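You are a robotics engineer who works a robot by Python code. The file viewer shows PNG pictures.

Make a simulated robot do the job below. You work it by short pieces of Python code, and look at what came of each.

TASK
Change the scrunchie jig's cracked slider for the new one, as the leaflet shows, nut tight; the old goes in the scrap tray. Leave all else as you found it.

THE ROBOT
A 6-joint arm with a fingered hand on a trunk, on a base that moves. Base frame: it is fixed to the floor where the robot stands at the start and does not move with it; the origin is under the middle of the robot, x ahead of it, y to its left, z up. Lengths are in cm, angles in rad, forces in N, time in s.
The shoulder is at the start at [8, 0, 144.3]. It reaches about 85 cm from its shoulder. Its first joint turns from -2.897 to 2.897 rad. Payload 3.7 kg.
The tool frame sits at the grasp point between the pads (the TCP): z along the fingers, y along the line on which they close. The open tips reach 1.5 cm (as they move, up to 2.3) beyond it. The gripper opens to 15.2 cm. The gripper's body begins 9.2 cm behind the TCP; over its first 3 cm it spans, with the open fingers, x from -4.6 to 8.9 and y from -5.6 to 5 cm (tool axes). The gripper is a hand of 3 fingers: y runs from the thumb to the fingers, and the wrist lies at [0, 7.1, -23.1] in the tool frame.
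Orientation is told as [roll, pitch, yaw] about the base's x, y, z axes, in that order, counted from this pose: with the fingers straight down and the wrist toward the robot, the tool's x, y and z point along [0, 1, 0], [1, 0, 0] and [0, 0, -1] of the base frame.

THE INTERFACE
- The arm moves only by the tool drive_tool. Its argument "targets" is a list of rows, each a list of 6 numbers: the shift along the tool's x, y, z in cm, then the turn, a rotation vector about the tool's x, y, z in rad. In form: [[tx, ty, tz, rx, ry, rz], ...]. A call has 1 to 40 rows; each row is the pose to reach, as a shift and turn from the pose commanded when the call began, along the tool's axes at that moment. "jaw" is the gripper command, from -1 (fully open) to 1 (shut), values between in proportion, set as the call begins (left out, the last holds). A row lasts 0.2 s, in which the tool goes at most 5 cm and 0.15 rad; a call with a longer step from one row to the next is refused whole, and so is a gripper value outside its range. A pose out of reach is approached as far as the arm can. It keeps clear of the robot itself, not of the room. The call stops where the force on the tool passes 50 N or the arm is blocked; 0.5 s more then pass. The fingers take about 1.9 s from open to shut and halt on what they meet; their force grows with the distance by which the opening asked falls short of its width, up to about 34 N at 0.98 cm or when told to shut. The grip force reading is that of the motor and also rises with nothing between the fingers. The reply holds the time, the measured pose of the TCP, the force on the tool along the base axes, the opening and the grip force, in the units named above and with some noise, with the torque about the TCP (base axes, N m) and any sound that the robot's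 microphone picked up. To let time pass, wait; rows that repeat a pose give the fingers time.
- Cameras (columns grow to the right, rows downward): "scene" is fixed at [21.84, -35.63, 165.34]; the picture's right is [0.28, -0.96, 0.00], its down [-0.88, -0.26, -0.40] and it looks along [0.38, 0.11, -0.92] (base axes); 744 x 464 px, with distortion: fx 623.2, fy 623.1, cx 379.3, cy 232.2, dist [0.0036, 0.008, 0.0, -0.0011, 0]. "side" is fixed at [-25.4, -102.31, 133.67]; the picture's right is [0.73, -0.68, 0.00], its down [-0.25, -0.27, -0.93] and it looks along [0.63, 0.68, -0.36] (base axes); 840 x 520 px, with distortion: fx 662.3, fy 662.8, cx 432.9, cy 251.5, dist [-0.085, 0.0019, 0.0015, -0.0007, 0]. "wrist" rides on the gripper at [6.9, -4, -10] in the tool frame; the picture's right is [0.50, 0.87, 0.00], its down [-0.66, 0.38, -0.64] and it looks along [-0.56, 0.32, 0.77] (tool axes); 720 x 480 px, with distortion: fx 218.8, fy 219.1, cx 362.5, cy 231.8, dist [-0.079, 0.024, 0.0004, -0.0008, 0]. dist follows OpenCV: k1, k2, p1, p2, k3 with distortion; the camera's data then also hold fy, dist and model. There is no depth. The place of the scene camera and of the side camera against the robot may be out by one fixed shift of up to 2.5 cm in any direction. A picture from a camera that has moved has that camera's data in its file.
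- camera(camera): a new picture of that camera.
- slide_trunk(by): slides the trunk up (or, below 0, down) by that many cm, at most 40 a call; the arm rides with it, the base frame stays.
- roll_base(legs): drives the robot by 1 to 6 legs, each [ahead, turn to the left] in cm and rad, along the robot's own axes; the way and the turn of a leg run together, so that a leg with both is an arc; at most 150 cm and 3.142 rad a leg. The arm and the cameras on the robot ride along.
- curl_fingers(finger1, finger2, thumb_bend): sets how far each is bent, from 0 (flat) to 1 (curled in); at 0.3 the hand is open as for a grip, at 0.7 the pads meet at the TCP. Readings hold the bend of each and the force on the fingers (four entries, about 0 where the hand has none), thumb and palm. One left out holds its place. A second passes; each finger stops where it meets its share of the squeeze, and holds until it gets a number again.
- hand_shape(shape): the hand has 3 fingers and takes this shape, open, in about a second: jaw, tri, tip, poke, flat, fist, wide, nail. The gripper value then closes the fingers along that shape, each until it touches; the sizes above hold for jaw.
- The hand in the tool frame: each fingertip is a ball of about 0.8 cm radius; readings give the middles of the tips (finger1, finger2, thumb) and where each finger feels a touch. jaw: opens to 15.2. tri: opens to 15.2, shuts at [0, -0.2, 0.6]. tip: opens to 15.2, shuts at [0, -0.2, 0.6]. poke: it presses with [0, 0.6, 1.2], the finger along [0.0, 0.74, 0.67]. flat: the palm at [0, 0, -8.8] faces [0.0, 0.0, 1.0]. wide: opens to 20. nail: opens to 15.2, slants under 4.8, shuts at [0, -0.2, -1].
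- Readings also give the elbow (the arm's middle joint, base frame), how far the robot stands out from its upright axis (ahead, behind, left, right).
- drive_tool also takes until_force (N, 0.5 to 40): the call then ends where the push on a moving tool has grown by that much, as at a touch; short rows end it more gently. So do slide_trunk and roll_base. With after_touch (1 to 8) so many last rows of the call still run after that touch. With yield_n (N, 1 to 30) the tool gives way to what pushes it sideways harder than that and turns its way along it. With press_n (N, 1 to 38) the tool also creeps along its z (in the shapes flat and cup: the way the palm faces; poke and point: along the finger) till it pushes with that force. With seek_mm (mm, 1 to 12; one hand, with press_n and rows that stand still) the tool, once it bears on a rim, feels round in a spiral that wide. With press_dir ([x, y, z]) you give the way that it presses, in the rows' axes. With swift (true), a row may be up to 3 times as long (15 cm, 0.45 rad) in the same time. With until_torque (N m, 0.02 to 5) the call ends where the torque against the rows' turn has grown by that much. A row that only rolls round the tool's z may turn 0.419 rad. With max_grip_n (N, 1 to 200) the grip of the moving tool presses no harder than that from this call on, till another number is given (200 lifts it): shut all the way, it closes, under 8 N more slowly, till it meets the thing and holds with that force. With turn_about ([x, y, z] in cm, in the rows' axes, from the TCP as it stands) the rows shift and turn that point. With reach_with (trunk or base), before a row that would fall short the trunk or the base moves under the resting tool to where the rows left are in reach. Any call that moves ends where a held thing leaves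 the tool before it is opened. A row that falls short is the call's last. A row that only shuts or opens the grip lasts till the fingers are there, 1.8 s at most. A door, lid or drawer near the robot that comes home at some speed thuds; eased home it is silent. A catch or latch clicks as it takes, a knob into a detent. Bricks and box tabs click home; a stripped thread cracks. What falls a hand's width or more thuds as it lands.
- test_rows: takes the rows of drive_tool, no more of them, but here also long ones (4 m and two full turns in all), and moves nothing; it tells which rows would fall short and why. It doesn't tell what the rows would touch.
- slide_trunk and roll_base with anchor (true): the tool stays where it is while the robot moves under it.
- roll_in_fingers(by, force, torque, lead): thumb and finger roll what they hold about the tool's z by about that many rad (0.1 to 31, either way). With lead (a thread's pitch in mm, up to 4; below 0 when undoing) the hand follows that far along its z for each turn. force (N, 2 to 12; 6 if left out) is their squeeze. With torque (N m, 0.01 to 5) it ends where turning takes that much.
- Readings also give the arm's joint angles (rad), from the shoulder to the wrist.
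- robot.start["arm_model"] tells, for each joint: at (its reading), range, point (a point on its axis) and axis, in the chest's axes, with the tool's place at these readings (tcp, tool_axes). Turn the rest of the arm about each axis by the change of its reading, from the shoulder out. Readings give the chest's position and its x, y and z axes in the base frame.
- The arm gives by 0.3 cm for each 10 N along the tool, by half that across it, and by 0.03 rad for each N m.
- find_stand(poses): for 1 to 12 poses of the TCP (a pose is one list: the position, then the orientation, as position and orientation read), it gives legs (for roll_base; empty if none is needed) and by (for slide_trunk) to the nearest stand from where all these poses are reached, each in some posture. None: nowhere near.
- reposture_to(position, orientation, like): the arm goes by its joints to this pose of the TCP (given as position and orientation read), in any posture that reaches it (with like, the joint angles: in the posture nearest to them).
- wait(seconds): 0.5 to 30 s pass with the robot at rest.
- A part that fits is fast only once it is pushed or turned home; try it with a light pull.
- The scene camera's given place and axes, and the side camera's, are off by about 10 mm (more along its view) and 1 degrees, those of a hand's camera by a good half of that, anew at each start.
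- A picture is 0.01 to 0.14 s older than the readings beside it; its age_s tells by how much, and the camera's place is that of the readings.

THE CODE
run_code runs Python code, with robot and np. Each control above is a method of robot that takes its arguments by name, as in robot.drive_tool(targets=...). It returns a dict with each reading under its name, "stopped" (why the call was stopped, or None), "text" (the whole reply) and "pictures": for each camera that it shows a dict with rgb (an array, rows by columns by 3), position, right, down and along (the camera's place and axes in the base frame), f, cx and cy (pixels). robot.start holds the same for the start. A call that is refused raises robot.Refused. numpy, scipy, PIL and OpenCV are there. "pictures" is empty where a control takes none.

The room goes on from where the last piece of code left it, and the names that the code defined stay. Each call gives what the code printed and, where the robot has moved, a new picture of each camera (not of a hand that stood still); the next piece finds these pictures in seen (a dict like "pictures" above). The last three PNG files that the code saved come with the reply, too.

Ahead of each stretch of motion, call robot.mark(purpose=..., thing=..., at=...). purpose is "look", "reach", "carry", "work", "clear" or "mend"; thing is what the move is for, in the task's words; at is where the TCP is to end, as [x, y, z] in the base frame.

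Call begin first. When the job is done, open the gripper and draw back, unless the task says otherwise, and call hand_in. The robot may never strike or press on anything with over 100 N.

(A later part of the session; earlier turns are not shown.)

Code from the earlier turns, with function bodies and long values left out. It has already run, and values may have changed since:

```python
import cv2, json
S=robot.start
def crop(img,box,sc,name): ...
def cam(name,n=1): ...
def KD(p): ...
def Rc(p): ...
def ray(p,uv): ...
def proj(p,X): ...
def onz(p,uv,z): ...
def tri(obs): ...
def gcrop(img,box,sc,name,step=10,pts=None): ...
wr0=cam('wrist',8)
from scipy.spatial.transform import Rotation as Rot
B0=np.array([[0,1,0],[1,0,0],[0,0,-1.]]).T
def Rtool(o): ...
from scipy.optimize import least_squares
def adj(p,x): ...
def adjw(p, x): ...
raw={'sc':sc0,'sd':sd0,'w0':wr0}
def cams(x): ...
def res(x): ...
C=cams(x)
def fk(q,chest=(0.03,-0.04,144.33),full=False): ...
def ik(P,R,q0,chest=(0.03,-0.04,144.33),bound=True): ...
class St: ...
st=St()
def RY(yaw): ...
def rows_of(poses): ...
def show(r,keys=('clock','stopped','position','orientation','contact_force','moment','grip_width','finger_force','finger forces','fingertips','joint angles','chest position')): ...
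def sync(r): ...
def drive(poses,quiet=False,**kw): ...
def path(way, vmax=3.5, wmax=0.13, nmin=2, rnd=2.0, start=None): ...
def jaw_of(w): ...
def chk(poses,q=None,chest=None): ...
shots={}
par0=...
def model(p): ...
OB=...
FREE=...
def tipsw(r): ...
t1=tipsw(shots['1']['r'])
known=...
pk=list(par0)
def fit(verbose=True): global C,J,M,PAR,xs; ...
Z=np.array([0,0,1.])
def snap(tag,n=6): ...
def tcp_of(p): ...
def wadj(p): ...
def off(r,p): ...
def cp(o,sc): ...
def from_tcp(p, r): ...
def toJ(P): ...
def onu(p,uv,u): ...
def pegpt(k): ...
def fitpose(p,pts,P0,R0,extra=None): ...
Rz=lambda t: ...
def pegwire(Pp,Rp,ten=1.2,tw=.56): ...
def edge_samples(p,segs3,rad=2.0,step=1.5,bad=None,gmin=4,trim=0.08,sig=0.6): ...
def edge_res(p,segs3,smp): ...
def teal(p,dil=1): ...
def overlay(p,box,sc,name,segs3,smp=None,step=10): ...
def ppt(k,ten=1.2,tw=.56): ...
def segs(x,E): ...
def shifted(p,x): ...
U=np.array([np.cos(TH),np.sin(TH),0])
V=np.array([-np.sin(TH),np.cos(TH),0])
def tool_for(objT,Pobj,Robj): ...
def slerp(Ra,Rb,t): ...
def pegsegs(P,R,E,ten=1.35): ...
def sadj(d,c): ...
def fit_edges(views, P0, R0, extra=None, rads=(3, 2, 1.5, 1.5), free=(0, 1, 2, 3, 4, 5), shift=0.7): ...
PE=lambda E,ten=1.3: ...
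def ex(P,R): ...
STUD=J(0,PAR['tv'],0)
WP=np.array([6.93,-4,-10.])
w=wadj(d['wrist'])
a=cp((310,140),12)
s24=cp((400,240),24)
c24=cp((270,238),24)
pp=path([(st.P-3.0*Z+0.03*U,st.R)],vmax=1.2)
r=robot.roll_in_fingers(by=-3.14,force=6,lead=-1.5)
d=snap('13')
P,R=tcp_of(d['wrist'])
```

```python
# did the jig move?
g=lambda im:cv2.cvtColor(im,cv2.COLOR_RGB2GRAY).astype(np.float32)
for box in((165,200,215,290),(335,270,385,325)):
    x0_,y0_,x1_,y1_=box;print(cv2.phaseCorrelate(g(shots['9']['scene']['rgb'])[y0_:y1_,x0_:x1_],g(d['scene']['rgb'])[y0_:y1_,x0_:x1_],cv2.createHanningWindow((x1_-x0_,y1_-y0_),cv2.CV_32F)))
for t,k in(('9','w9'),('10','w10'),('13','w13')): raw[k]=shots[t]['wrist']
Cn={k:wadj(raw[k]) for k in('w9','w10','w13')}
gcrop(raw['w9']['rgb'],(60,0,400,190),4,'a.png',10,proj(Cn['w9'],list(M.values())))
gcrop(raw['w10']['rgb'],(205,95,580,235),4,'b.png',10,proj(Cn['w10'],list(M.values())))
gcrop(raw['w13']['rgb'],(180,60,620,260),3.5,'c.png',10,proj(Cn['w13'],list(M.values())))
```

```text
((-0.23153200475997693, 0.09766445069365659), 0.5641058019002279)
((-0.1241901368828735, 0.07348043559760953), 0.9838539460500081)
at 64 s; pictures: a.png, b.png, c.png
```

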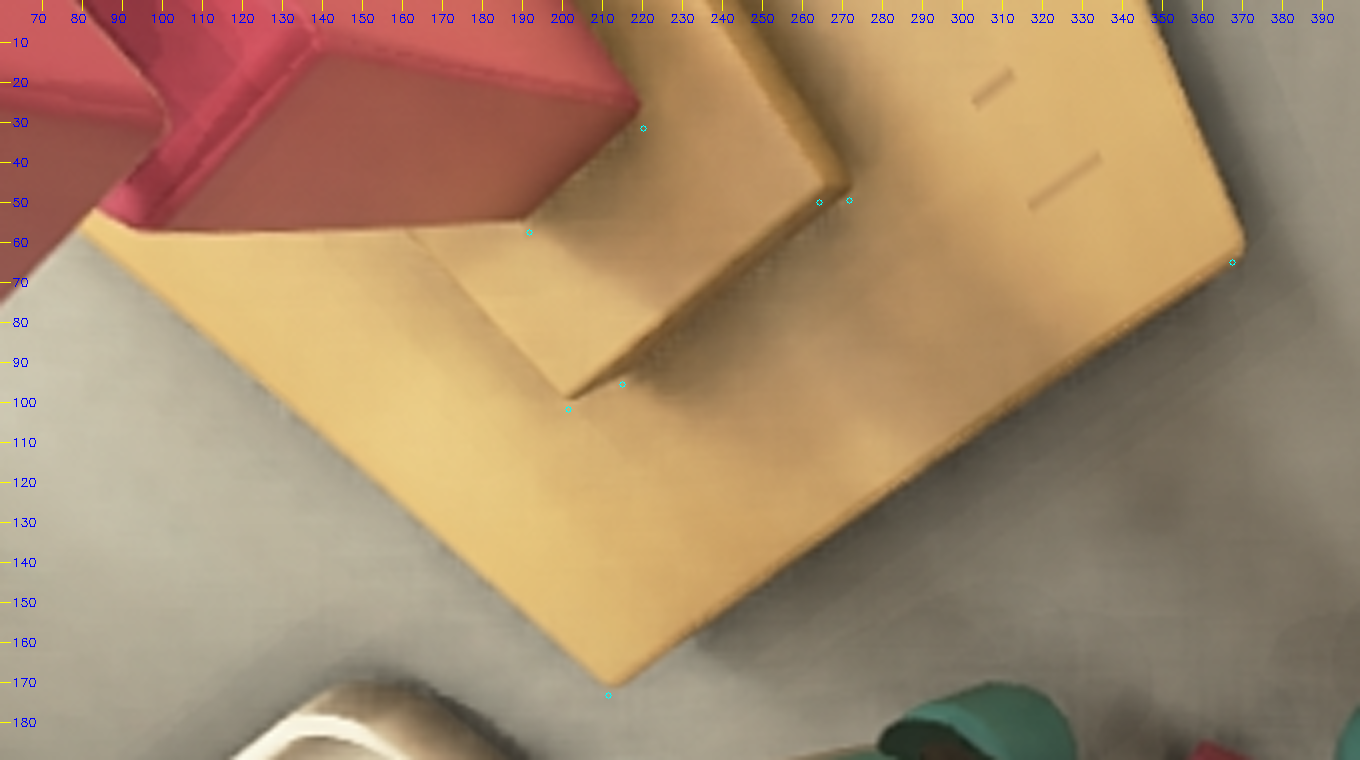

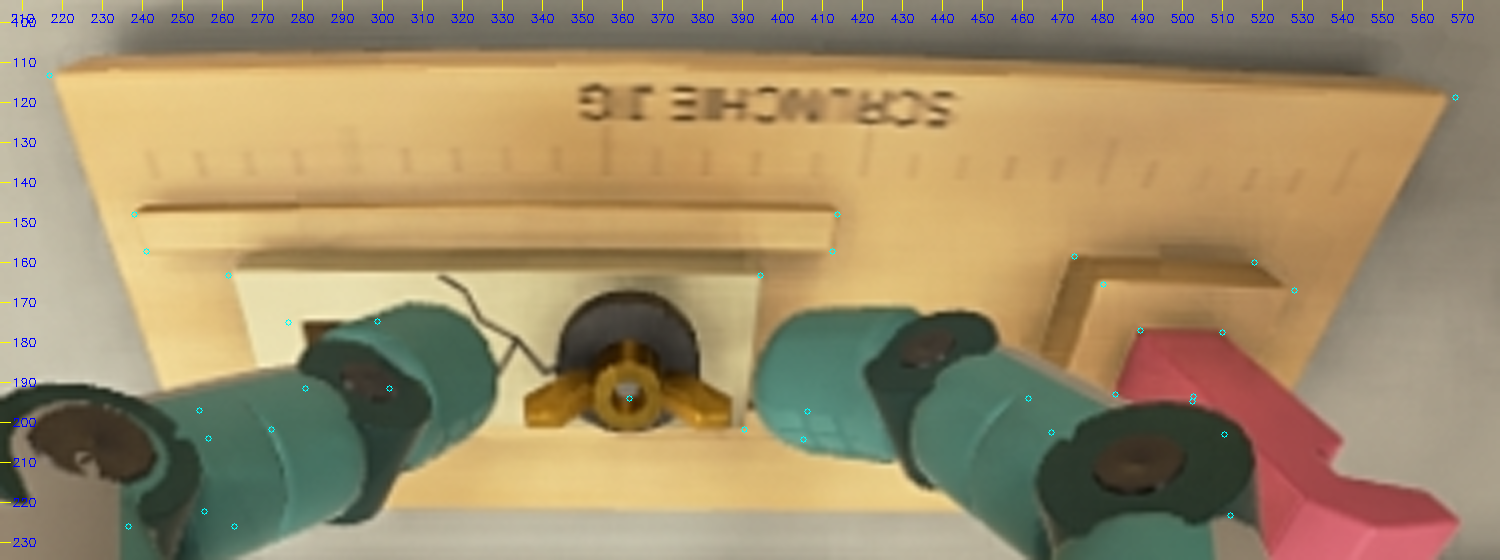

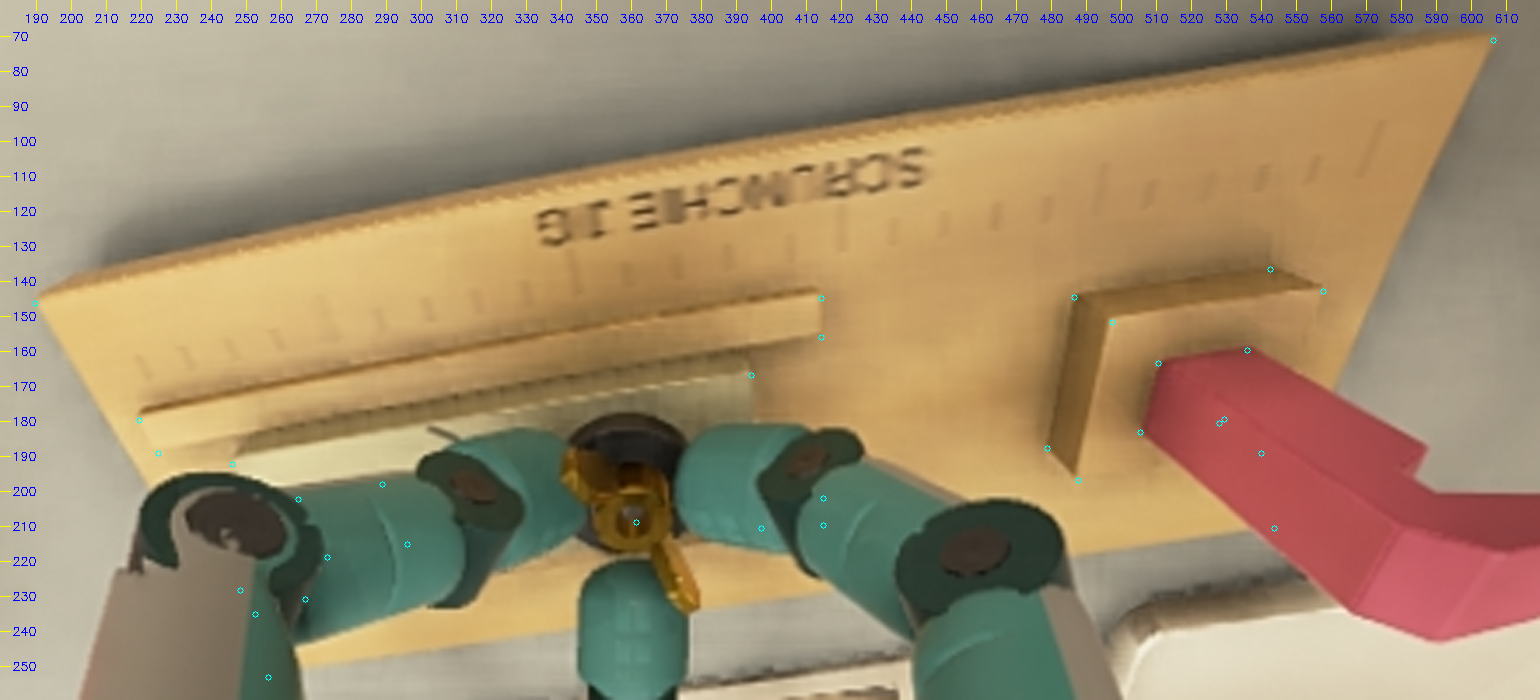

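```python
a=cp((60,0),4);OB['w9']={'bNL':a(1238,245),'bFL':a(612,690),'kNL':a(821,185),'kFL':a(569,399),'kbNL':a(854,186),'p2NL':a(641,106),'p2FL':a(526,219)}
a=cp((205,95),4);OB['w10']={'bNR':a(55,73),'bNL':a(1448,94),'roNR':a(137,213),'roNL':a(839,211),'riNL':a(833,249),'riNR':a(147,252),'sNR':a(233,270),'sNL':a(762,272),'sFL':a(744,427),'kNR':a(1098,281),'kNL':a(1288,286),'kbNR':a(1072,256),'kbNL':a(1250,258),'p2NR':a(1138,328),'p2NL':a(1223,331),'p2FR':a(1115,392),'hub':cp((310,140),12)(625,643)}
a=cp((180,60),3.5);OB['w13']={'bNR':a(37,297),'bNL':a(1492,33),'roNR':a(139,415),'roNL':a(822,291),'riNL':a(820,331),'sNR':a(236,457),'sNL':a(752,369),'kNR':a(1110,317),'kNL':a(1325,288),'kFR':a(1077,477),'kbNR':a(1074,294),'kbNL':a(1272,266),'kbFR':a(1047,446),'p2NR':a(1156,362),'p2NL':a(1250,347),'p2FR':a(1142,428)}
known=[k for k in known if k[0]!='w0' and k[0]!='w1']+[('w1',(360.1,252),t1[1],(.7,5))]
known_cam=[]
def fit(verbose=True,spos=.05,zs_obs=None,base=None):
    global C,PAR,M,J,xs,XW
    fn=list(FREE); wk=[k for k in raw if k.startswith('w')]
    n0=18;n1=n0+len(pk);n2=n1+3*len(fn)
    def cams2(x):
        C=cams(x)
        for i,k in enumerate(wk): C[k]=adj(C[k],x[n2+6*i:n2+6*i+6])
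        return C
    def res(x,det=False):
        C=cams2(x);p=dict(zip(pk,x[n0:n1]));M,J=model(p);r=[]
        for c,o in OB.items():
            e=proj(C[c],[M[k] for k in o])-np.array(list(o.values()))
            if det: print(c,'rms',np.sqrt((e**2).mean()).round(2),{k:v.round(1).tolist() for k,v in zip(o,e) if np.abs(v).max()>1})
            r+=list(e.ravel()/0.5)
        for i,n in enumerate(fn):
            for c,uv in FREE[n].items(): r+=list((proj(C[c],x[n1+3*i:n1+3*i+3])[0]-uv)/1.0)
        for c,uv,P,s in known:
            e=proj(C[c],P)[0]-uv; r+=list(e/np.array(s)/1.5)
        r+=list(x[0:3]/2)+list(x[3:6]/0.015)+list(x[6:9]/2)+list(x[9:12]/0.015)+list(x[12:15]/0.5)+list(x[15:18]/0.01)
        r+=list((x[n0:n1]-np.array([par0[k] for k in pk]))/5)
        r+=list((x[n2:].reshape(-1,6)/np.array([spos]*3+[spos/25]*3)).ravel())
        if zs_obs: r.append((p['zs']-zs_obs[0])/zs_obs[1])
        return np.array(r)
    x0=np.r_[xs[:n1],np.concatenate([tri([(raw[c],uv) for c,uv in FREE[n].items()])[0] for n in fn]),np.zeros(6*len(wk))]
    s=least_squares(res,x0,loss='soft_l1',x_scale='jac',max_nfev=40); xs=s.x
    C=cams2(xs);PAR=dict(zip(pk,xs[n0:n1]));M,J=model(PAR);XW=dict(zip(wk,xs[n2:].reshape(-1,6)))
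    sd=np.sqrt(np.diag(np.linalg.inv(s.jac.T@s.jac)))
    print('cost',s.cost);print(xs[:18].reshape(3,6)); print(sd[12:18])
    print({k:(round(float(v),3),round(float(e),2)) for (k,v),e in zip(PAR.items(),sd[n0:n1])})
    for k in wk: print(k,XW[k])
    if verbose: res(xs,True)
fit()
rawg=dict(raw)
for k in raw:
    if k.startswith('w') and k!='w0': raw[k]=from_tcp(shots[k[1:]]['wrist'],shots[k[1:]]['r'])
raw['w0']=from_tcp(wr0,S)
fit(False)
raw.update(rawg)
```

```text
cost 102.54687632504061
[[-0.213 -1.044 -2.113 -0.03   0.007  0.009]
 [-1.903 -1.165 -1.078  0.009  0.015  0.001]
 [-0.107  0.431 -0.466  0.007  0.015 -0.01 ]]
[0.058 0.148 0.156 0.003 0.003 0.003]
{'cx': (45.801, 0.09), 'cy': (-16.901, 0.07), 'th': (0.093, 0.0), 'bu': (4.917, 0.02), 'bv': (12.892, 0.05), 'zb': (83.945, 0.2), 'ri': (1.798, 0.02), 'ro': (2.534, 0.02), 'rv0': (-11.922, 0.05), 'rv1': (1.477, 0.03), 'zr': (84.403, 0.2), 'su': (-0.002, 0.02), 'sv': (-4.981, 0.03), 'sw': (1.685, 0.02), 'sl': (4.953, 0.02), 'zs': (85.357, 0.2), 'pv': (-8.154, 0.04), 'pa': (0.724, 0.01), 'pb': (0.859, 0.01), 'zp': (91.6, 5.0), 'ph': (1.2, 5.0), 'pc': (0.3, 5.0), 'kv': (8.508, 0.04), 'ka': (1.656, 0.01), 'kb': (1.962, 0.01), 'tv': (-2.467, 0.04), 'zh': (87.011, 0.2), 'nx': (71.689, 0.28), 'ny': (10.666, 0.31), 'nth': (0.082, 0.01), 'nz': (83.7, 5.0), 'nz0': (81.945, 0.44)}
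w0 [ 0.004  0.002  0.021 -0.    -0.002  0.001]
w1 [-0.029  0.01  -0.08  -0.001  0.001  0.   ]
w2 [-0.025 -0.004 -0.019 -0.001  0.    -0.001]
w4 [ 0.03   0.036  0.027  0.001 -0.     0.001]
w9 [ 0.008 -0.005 -0.078 -0.    -0.    -0.004]
w10 [-0.011 -0.026  0.073  0.001  0.001  0.   ]
w13 [ 0.045 -0.011  0.022 -0.001 -0.     0.001]
sc rms 0.29 {}
sd rms 0.48 {'pbNR': [0.1, 1.1]}
w0 rms 0.69 {'sFR': [1.7, 0.5], 'roNR': [0.1, 1.3]}
w1 rms 0.32 {}
w2 rms 0.34 {}
w4 rms 0.7 {'kNL': [2.1, 0.4], 'kbFR': [-0.6, -1.2], 'p2NL': [-1.7, 0.2], 'p2FR': [-1.0, -1.4]}
w9 rms 0.38 {}
w10 rms 0.4 {}
w13 rms 0.41 {}
cost 100.03484516858553
[[-0.181 -0.932 -2.18  -0.031  0.007  0.007]
 [-1.976 -0.95  -1.113  0.009  0.015 -0.001]
 [-0.061  0.436 -0.458  0.005  0.014 -0.011]]
[0.058 0.146 0.156 0.003 0.003 0.003]
{'cx': (45.874, 0.09), 'cy': (-16.89, 0.07), 'th': (0.091, 0.0), 'bu': (4.911, 0.02), 'bv': (12.886, 0.05), 'zb': (83.904, 0.2), 'ri': (1.799, 0.02), 'ro': (2.535, 0.02), 'rv0': (-11.907, 0.05), 'rv1': (1.482, 0.02), 'zr': (84.379, 0.2), 'su': (0.003, 0.02), 'sv': (-4.969, 0.03), 'sw': (1.686, 0.02), 'sl': (4.951, 0.02), 'zs': (85.317, 0.2), 'pv': (-8.134, 0.04), 'pa': (0.722, 0.01), 'pb': (0.863, 0.01), 'zp': (91.6, 5.0), 'ph': (1.2, 5.0), 'pc': (0.3, 5.0), 'kv': (8.515, 0.03), 'ka': (1.651, 0.01), 'kb': (1.961, 0.01), 'tv': (-2.457, 0.04), 'zh': (86.975, 0.2), 'nx': (71.809, 0.28), 'ny': (10.619, 0.31), 'nth': (0.08, 0.01), 'nz': (83.7, 5.0), 'nz0': (81.901, 0.44)}
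w0 [-0.013  0.001 -0.007 -0.001  0.     0.001]
w1 [ 0.047  0.028  0.009  0.    -0.002  0.001]
w2 [-0.065 -0.009 -0.041 -0.     0.002 -0.001]
w4 [-0.016 -0.027  0.048  0.     0.001  0.001]
w9 [-0.005 -0.029  0.013 -0.001 -0.    -0.004]
w10 [ 0.071  0.031 -0.019  0.001 -0.001  0.   ]
w13 [ 0.01  -0.003  0.003 -0.     0.     0.001]
at 64 s; pictures: none, as the robot has not moved
```

```python
def from_tcp(p,r):
    R=Rtool(r['orientation']);R0=Rtool(S['orientation']);q=dict(p)
    q['position']=np.array(r['position'])+R@WP
    for k in('right','down','along'): q[k]=R@R0.T@np.array(wr0[k])
    return q
def avgcam(p,r):
    q=from_tcp(p,r);q['position']=(q['position']+np.array(p['position']))/2
    Rm=slerp(Rot.from_matrix(Rc(q).T).as_matrix(),Rot.from_matrix(Rc(p).T).as_matrix(),.5)
    q['right'],q['down'],q['along']=Rm.T; return q
for k in raw:
    if k.startswith('w') and k!='w0': raw[k]=avgcam(shots[k[1:]]['wrist'],shots[k[1:]]['r'])
raw['w0']=avgcam(wr0,S)
for k in('kNL','p2NL','p2FR'): OB['w4'].pop(k)
fit(False,zs_obs=(85.55,.08))
def W(d): return wadj(avgcam(d['wrist'],d['r']))
def TCP(d): return tcp_of(avgcam(d['wrist'],d['r']))
TH=PAR['th'];U=np.array([np.cos(TH),np.sin(TH),0]);V=np.array([-np.sin(TH),np.cos(TH),0]);STUD=J(0,PAR['tv'],0);print(STUD)
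# nut model in its own frame: origin at hub top centre, wings along x
def circ(r,z,a0=0,a1=2*np.pi,n=16,c=(0,0)):
    t=np.linspace(a0,a1,n+1);P=np.c_[c[0]+r*np.cos(t),c[1]+r*np.sin(t),np.full(n+1,z)];return list(zip(P[:-1],P[1:]))
a=cp((300,160),10)
def on_axis(p,uv):
    o,dd=ray(p,uv);t=((STUD-o)[:2]@dd[:2])/(dd[:2]@dd[:2]);return toJ(o+t*dd)
w13=C['w13'];w12=W(shots['12'])
print('hub now',on_axis(w13,a(608,488)),'stud',on_axis(w13,a(608,460)))
print('hub before',on_axis(w12,a(624,575)),on_axis(C['w10'],cp((310,140),12)(625,643)),'stud',on_axis(C['w10'],cp((310,140),12)(622,625)))
for uv in((432,368),(765,728)): 
    q=toJ(onz(w13,a(*uv),PAR['zh']+.8))-[0,PAR['tv'],0];print(q,np.hypot(*q[:2]),np.degrees(np.arctan2(q[1],q[0])))
print(toJ(TCP(d)[0]))
```

```text
cost 88.81205031260279
[[-0.265 -1.034 -2.073 -0.03   0.006  0.008]
 [-2.014 -1.032 -1.364  0.01   0.012  0.   ]
 [-0.089  0.509 -0.551  0.005  0.014 -0.01 ]]
[0.057 0.105 0.077 0.003 0.003 0.003]
{'cx': (45.83, 0.08), 'cy': (-16.904, 0.07), 'th': (0.091, 0.0), 'bu': (4.909, 0.02), 'bv': (12.88, 0.05), 'zb': (84.108, 0.08), 'ri': (1.797, 0.02), 'ro': (2.533, 0.02), 'rv0': (-11.906, 0.05), 'rv1': (1.478, 0.02), 'zr': (84.574, 0.09), 'su': (-0.001, 0.02), 'sv': (-4.971, 0.03), 'sw': (1.683, 0.02), 'sl': (4.949, 0.02), 'zs': (85.518, 0.08), 'pv': (-8.138, 0.04), 'pa': (0.72, 0.01), 'pb': (0.86, 0.01), 'zp': (91.6, 5.0), 'ph': (1.2, 5.0), 'pc': (0.3, 5.0), 'kv': (8.504, 0.03), 'ka': (1.653, 0.01), 'kb': (1.961, 0.01), 'tv': (-2.459, 0.04), 'zh': (87.17, 0.1), 'nx': (71.674, 0.27), 'ny': (10.548, 0.29), 'nth': (0.081, 0.01), 'nz': (83.7, 5.0), 'nz0': (82.247, 0.31)}
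w0 [-0.003  0.005  0.008 -0.    -0.001  0.001]
w1 [ 0.006  0.017 -0.034 -0.    -0.     0.   ]
w2 [-0.044 -0.009 -0.029 -0.     0.001 -0.001]
w4 [-0.     0.002  0.042  0.001  0.     0.001]
w9 [-0.005 -0.013 -0.02  -0.     0.    -0.004]
w10 [ 0.026 -0.002  0.024  0.001 -0.     0.   ]
w13 [ 0.027 -0.009  0.015 -0.001 -0.     0.001]
[ 46.055 -19.353   0.   ]
hub now [-0.006 -2.517 87.286] stud [-0.005 -2.506 86.963]
hub before [ 0.    -2.498 87.124] [ 0.    -2.488 87.155] stud [ 0.    -2.506 86.933]
[-1.403 -0.848 87.97 ] 1.6395979202149054 -148.86000174955026
[ 1.509  0.683 87.97 ] 1.6567127324965745 24.35677733401925
[ 0.428 -2.531 87.832]
at 64 s; pictures: none, as the robot has not moved
```

```python
YA=TH+np.pi/3;RA=RY(YA)
def orbit(tip,R,phis,zs,rad=1.85):
    return [(STUD+rad*(np.cos(f)*U+np.sin(f)*V)+z*Z-R@tip,R) for f,z in zip(phis,zs)]
tip=np.array([-3.72,2.15,.63])
P1=orbit(tip,RA,[np.radians(-30)],[87.55],2.0)[0][0]
print(toJ(P1),toJ(st.P))
robot.mark(purpose='work',thing="wing nut: spin it up with a fingertip",at=P1.round(2).tolist())
pp=[(st.P,st.R)]+path([(P1,RA)],vmax=1.0,wmax=.06)
r=drive(pp,jaw=jaw_of(7.0),max_grip_n=200)
d=snap('14');print(toJ(TCP(d)[0]),[toJ(TCP(d)[0]+TCP(d)[1]@np.array(t))-[0,PAR['tv'],0] for t in r['fingertips']])
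gcrop(d['wrist']['rgb'],(300,190,430,290),10,'a.png',5)
```

```text
[-2.565 -3.461 88.18 ] [ 0.46  -2.538 87.87 ]
clock=66.2; stopped=None; position=[43.7, -20.59, 88.09]; orientation=[0.0, 0.004, 1.136]; contact_force=[0.1, 0.8, 0.5]; moment=[0.0, -0.01, -0.02]; grip_width=6.94; finger_force=0.0; finger forces=[0.0, 0.0, 0.1, 0.0, 0.0, 0.0]; fingertips=[[3.72, 2.23, 0.66], [-3.74, 2.1, 0.52], [-0.03, -4.28, 0.55]]; joint angles=[0.349, 0.344, 0.0, 1.276, -0.703, -1.662, -1.536]; chest position=[-0.01, 0.05, 144.3]
  >> ["joints allow a turn about the tool's z of: [0.698, -1.396]"]
[-2.525 -3.539 88.079] [array([-4.63 ,  2.709, 87.404]), array([ 1.762, -1.137, 87.554]), array([-4.642, -4.804, 87.549])]
at 66 s; pictures: scene, wrist, side, a.png
```

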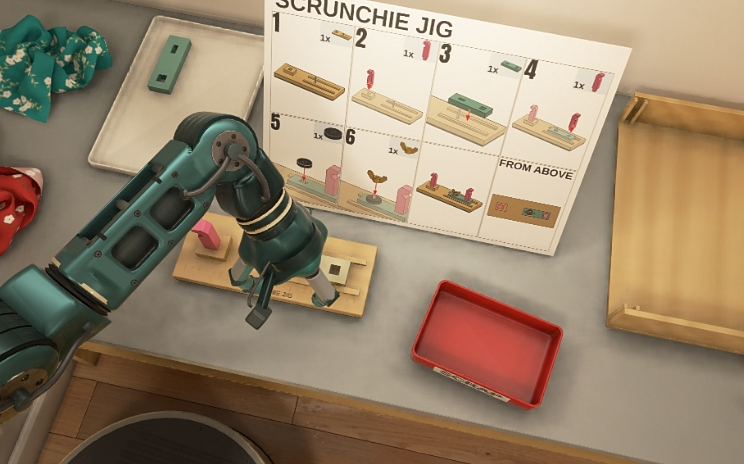

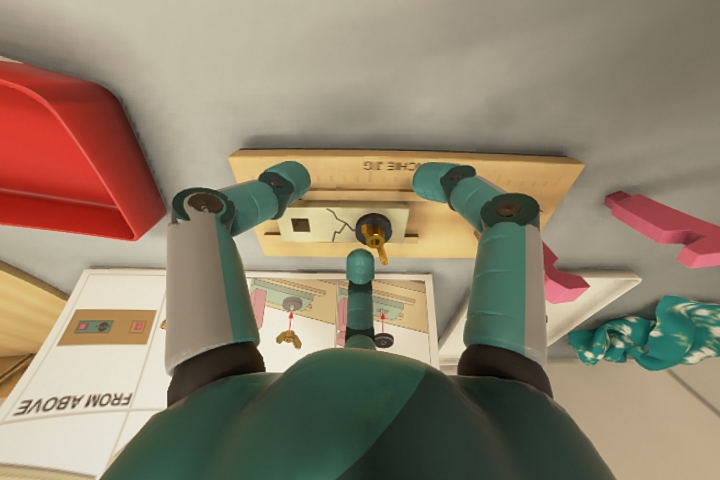

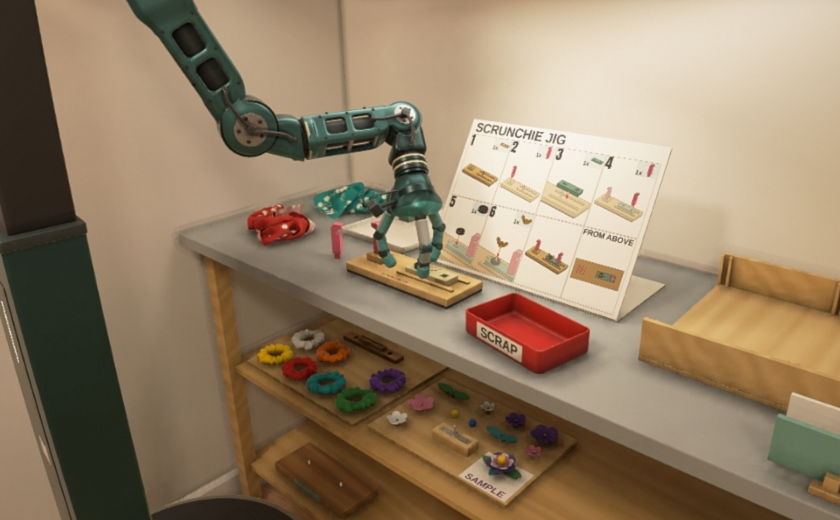

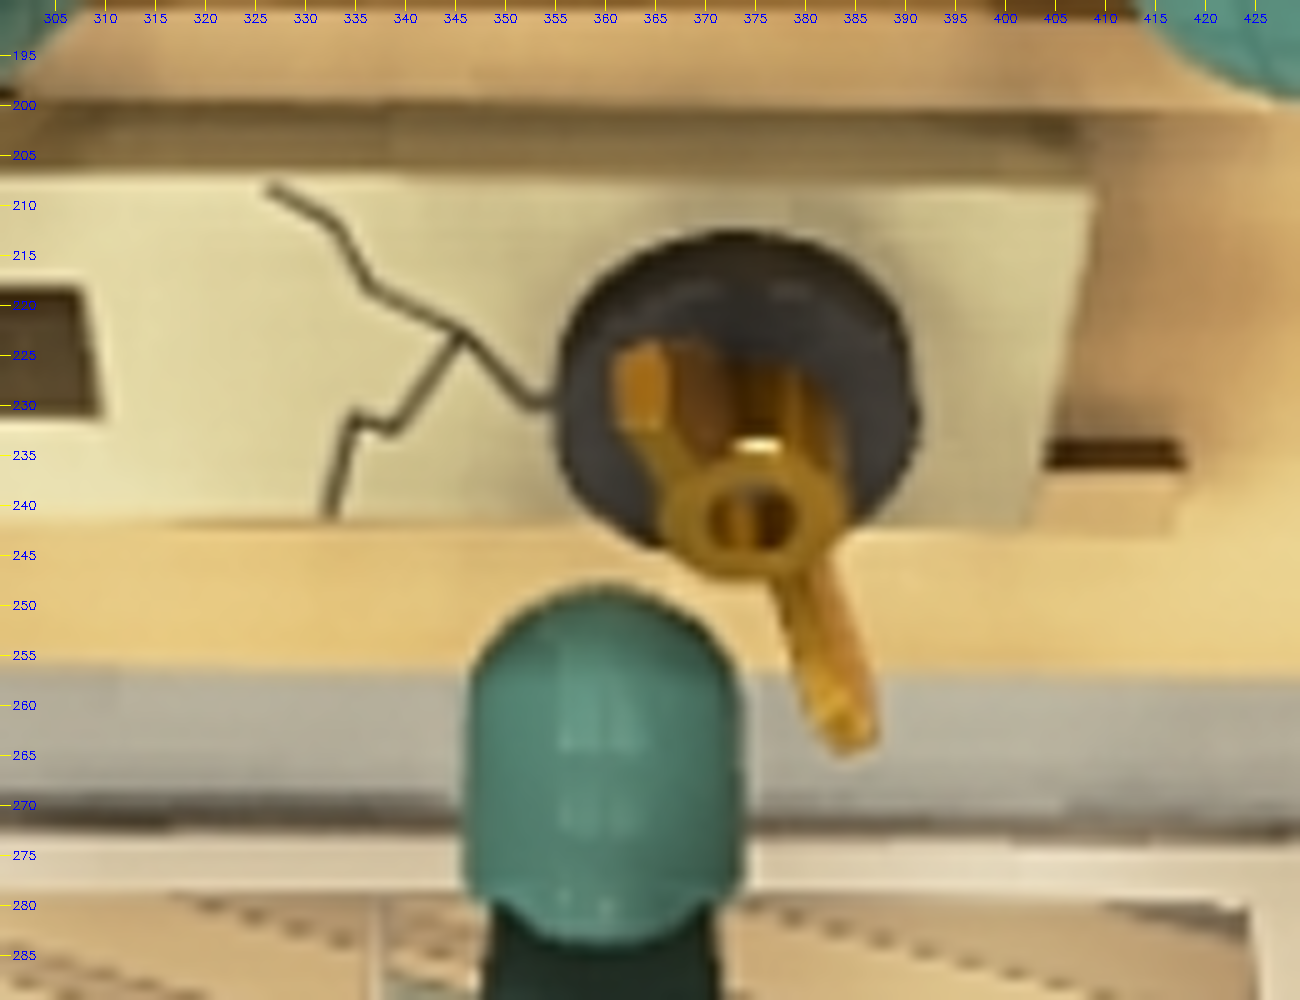

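```python
def jig_segs(p,slider=False):
    u=toJ(p['position'])[0]; s='N' if u<0 else 'F'; o='F' if s=='N' else 'N'
    E=[('b'+o+'R','b'+o+'L'),('bNR','bFR'),('bNL','bFL'),('b'+s+'R','b'+s+'L'),('ro'+s+'R','ro'+s+'L'),('ri'+o+'R','ri'+o+'L'),('k'+s+'R','k'+s+'L'),('kb'+s+'R','kb'+s+'L'),('kNR','kFR'),('kbNR','kbFR')]
    if slider: E+=[('sNR','sNL'),('sNR','sFR'),('sNL','sFL'),('sFR','sFL')]
    return [(M[a_],M[b_]) for a_,b_ in E]
def handmask(p,dil=2):
    i=p['rgb'].astype(int); m=((i[...,1]-i[...,0]>4)&(i[...,2]-i[...,0]>-4))|((i[...,0]-i[...,1]>55)&(i[...,2]>i[...,1]-15))
    m=m.astype(np.uint8)
    m[205:,160:275]=1;m[205:,445:555]=1;m[345:]=1
    return cv2.dilate(m,np.ones((2*dil+1,2*dil+1),np.uint8))>0
def resect(d,slider=False,rads=(2.5,1.5,1.2),dbg=None):
    p0=W(d);sg=jig_segs(p0,slider);bad=handmask(p0);y=np.zeros(6)
    for rad in rads:
        sm=edge_samples(adj(p0,y),sg,rad,step=3,bad=bad,gmin=7)
        s=least_squares(lambda y:np.r_[edge_res(adj(p0,y),sg,sm)/.5,y[:3]/.05,y[3:]/.002],y,loss='soft_l1');y=s.x
    print('resect',y,len(sm),np.median(np.abs(s.fun)).round(2))
    p=adj(p0,y)
    if dbg: overlay(p,(120,60,680,330),2.6,dbg,sg,sm,20)
    return p
def nut_z(p,z0,dbg=None):
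    hub=circ(.33,0)+circ(.63,0)
    P,R,ps,sg,sm=fit_edges([(p,hub,teal(p),.4,False)],STUD+z0*Z,np.eye(3),lambda P,R:toJ(P)[0]/.002,rads=(2,1.2,1),free=(0,1,2))
    if dbg:
        c=proj(p,P)[0].astype(int);overlay(p,(c[0]-45,c[1]-40,c[0]+45,c[1]+40),12,dbg,sg[0],sm[0],5)
    return toJ(P)
for t,z0 in(('10',87.15),('12',87.15),('13',87.28),('14',87.28)):
    p=resect(shots[t],True,dbg='b.png');print(t,nut_z(p,z0,'a.png'))
tip=np.array([-3.74,2.12,.55])
ph=np.radians(np.r_[-22,-10,5,22,42,64,86,106,122,134,140])
r=drive(orbit(tip,RA,ph,87.6+np.linspace(0,.08,len(ph)),1.88),until_force=8)
d=snap('15');p=resect(d,True);print(nut_z(p,87.4,'c.png'))
```

```text
resect [ 0.042  0.038  0.    -0.     0.001  0.   ] 410 0.41
n [54] med 0.44 sd [0.002 0.008 0.016] shift []
10 [-0.    -2.467 87.295]
resect [ 0.056  0.042 -0.022 -0.    -0.002  0.001] 403 0.44
n [50] med 0.45 sd [0.002 0.007 0.012] shift []
12 [-0.    -2.474 87.297]
resect [ 0.037  0.1   -0.039 -0.003 -0.001 -0.001] 427 0.34
n [54] med 0.66 sd [0.002 0.008 0.014] shift []
13 [-0.    -2.445 87.349]
resect [ 0.059  0.049 -0.067  0.002 -0.002  0.   ] 325 0.46
n [59] med 0.52 sd [0.002 0.009 0.01 ] shift []
14 [-0.    -2.515 87.313]
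clock=69.3; stopped=None; position=[40.19, -18.41, 88.18]; orientation=[-0.002, 0.005, 1.139]; contact_force=[0.5, 1.1, 1.5]; moment=[0.02, 0.0, 0.06]; grip_width=6.88; finger_force=0.0; finger forces=[0.0, 1.4, 0.1, 0.0, 0.0, 0.0]; fingertips=[[3.72, 2.23, 0.66], [-3.66, 2.16, 0.57], [-0.03, -4.28, 0.55]]; joint angles=[0.33, 0.218, 0.0, 1.466, -0.709, -1.723, -1.564]; chest position=[0.01, 0.09, 144.3]
  >> ['touch: [-, [-3.78, 1.32, 0.57], -]', "joints allow a turn about the tool's z of: [0.524, -1.396]"]
resect [ 0.08   0.003  0.012  0.001 -0.    -0.   ] 199 0.26
n [38] med 0.66 sd [0.003 0.02  0.013] shift []
[-0.    -2.477 87.334]
at 69 s; pictures: scene, wrist, side, b.png, a.png, c.png
```

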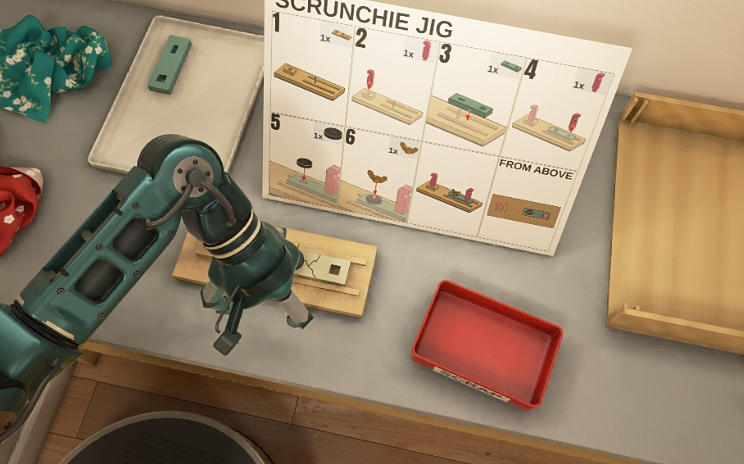

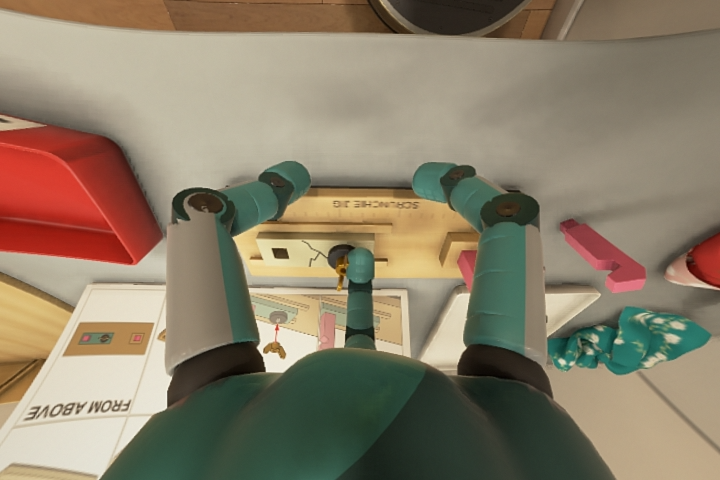

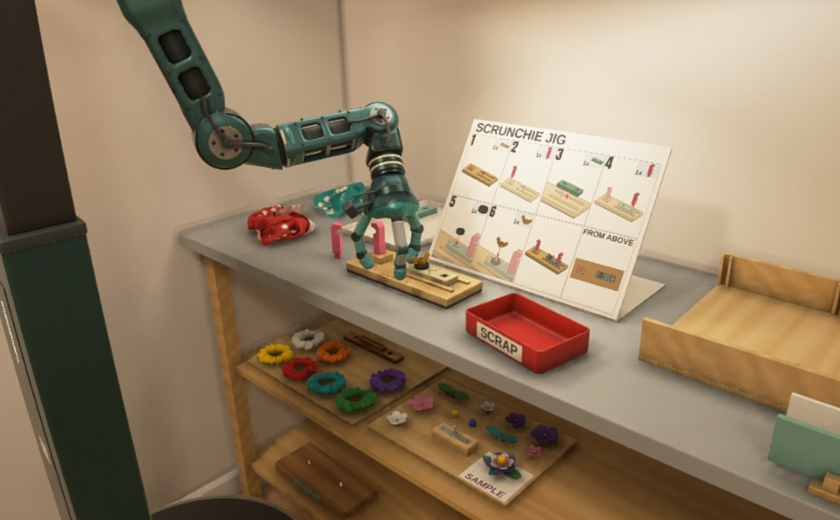

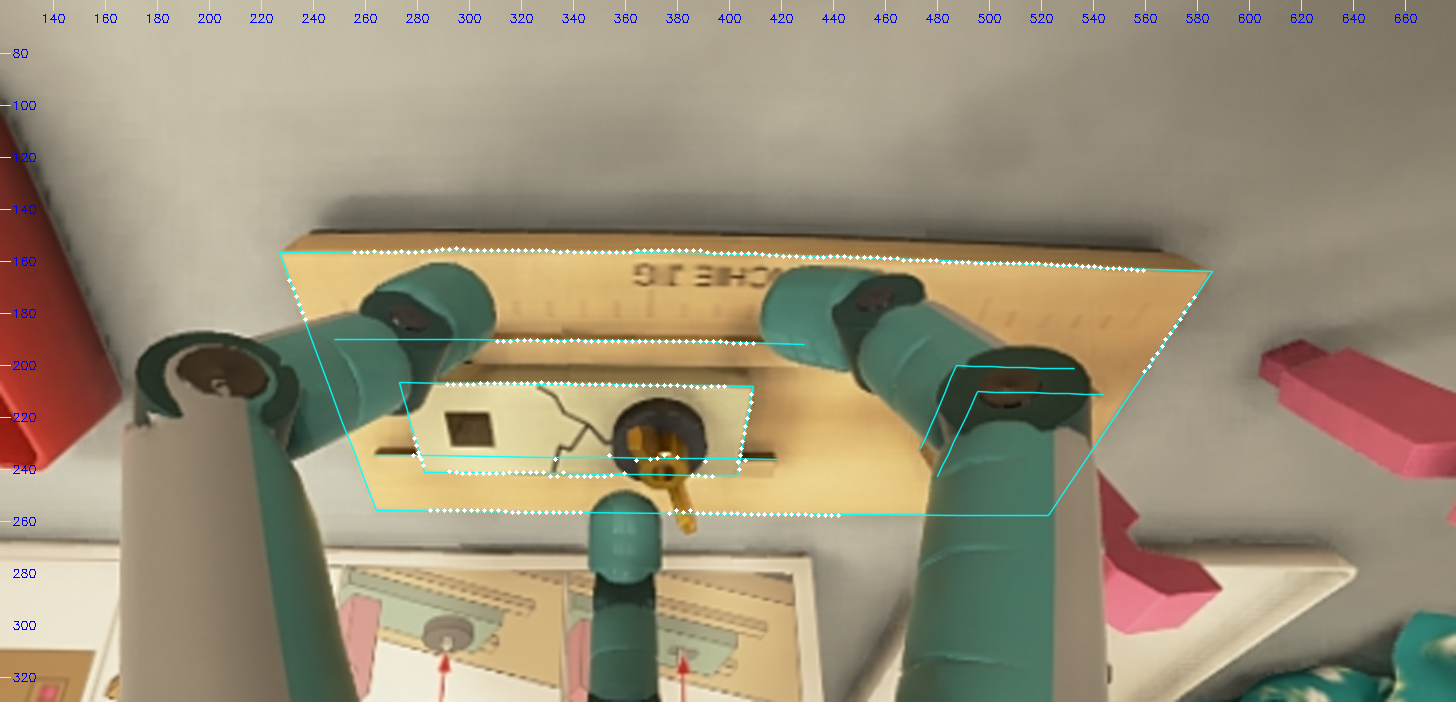

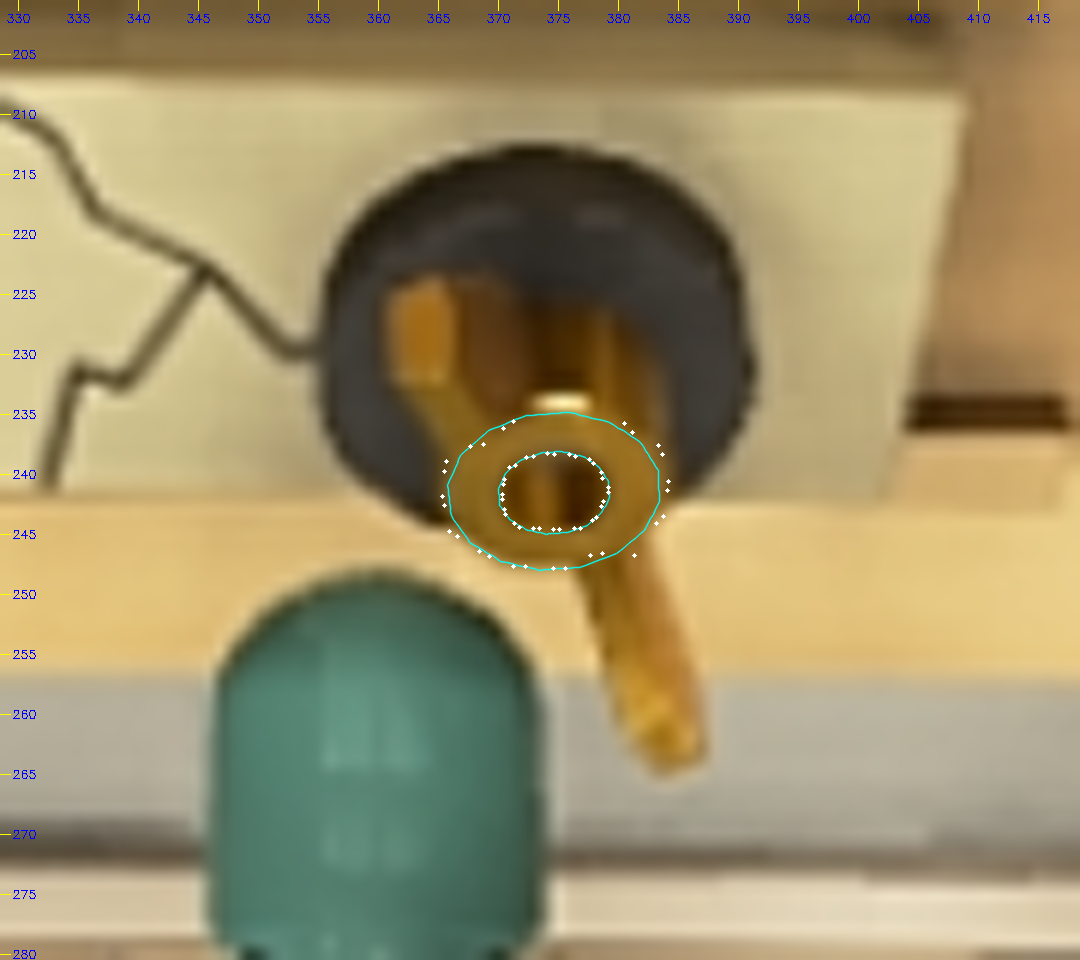

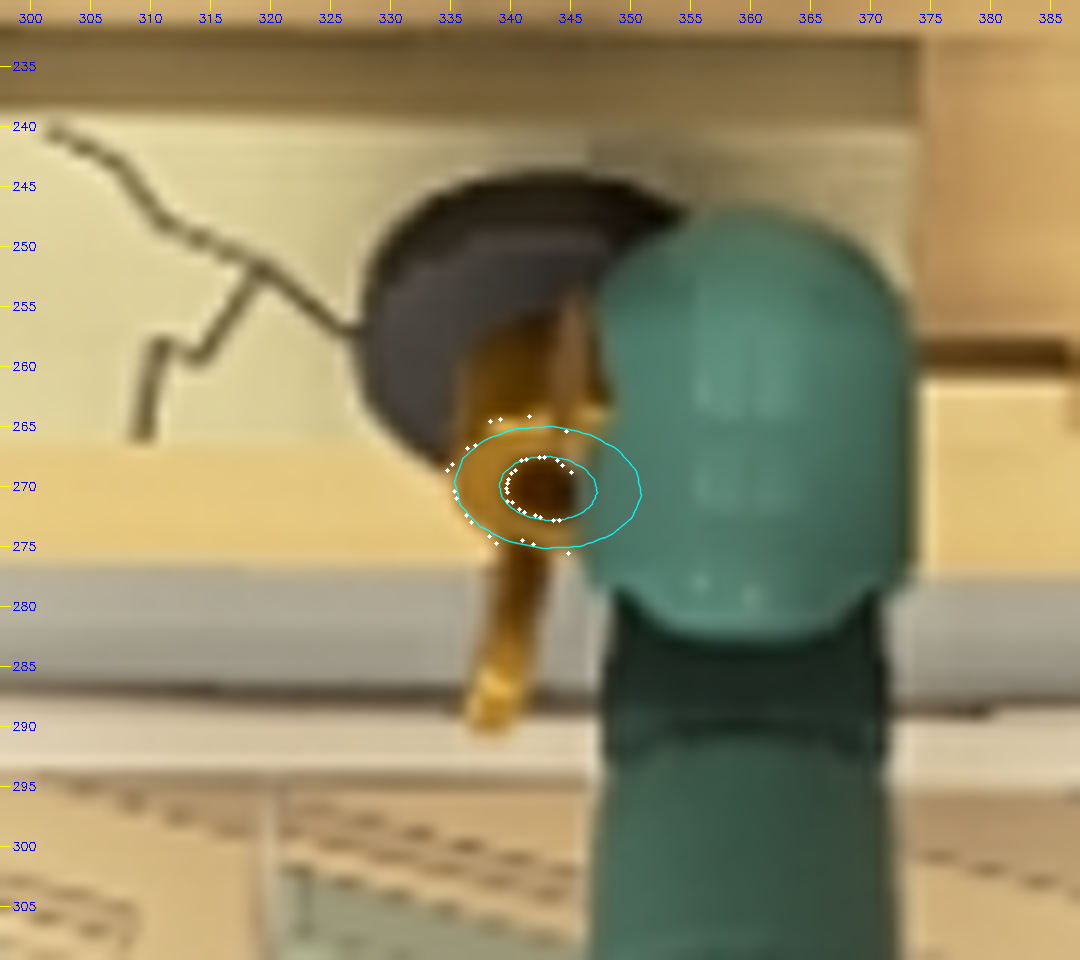

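```python
def sweep(a0,a1,step=30):
    n=int(np.ceil(abs(a1-a0)/step))+2
    v=np.minimum(1,np.minimum(np.arange(n)+1,n-np.arange(n))/2.5);return np.radians(a0+(a1-a0)*np.cumsum(v)/v.sum())
ph=sweep(140,690)
r=drive(orbit(tip,RA,ph,87.68+np.linspace(0,.15,len(ph)),1.9))
d=snap('16');p=resect(d,True);print(nut_z(p,87.5,'c.png'))
```

```text
clock=74.0; stopped=None; position=[43.46, -20.53, 88.41]; orientation=[-0.003, 0.004, 1.135]; contact_force=[-0.1, -2.1, 0.2]; moment=[-0.02, 0.02, -0.14]; grip_width=7.18; finger_force=0.0; finger forces=[0.0, 1.3, 0.1, 0.1, 0.0, 0.0]; fingertips=[[3.72, 2.23, 0.66], [-4.1, 2.42, 0.69], [-0.03, -4.28, 0.55]]; joint angles=[0.347, 0.337, 0.0, 1.297, -0.703, -1.674, -1.543]; chest position=[-0.02, 0.01, 144.29]
  >> ['touch: [-, [-3.59, 2.76, 0.7], -]', "joints allow a turn about the tool's z of: [0.698, -1.396]"]
resect [ 0.008 -0.041 -0.012 -0.    -0.002  0.001] 323 0.49
n [58] med 0.47 sd [0.002 0.009 0.011] shift []
[-0.    -2.485 87.502]
at 74 s; pictures: scene, wrist, side, c.png
```

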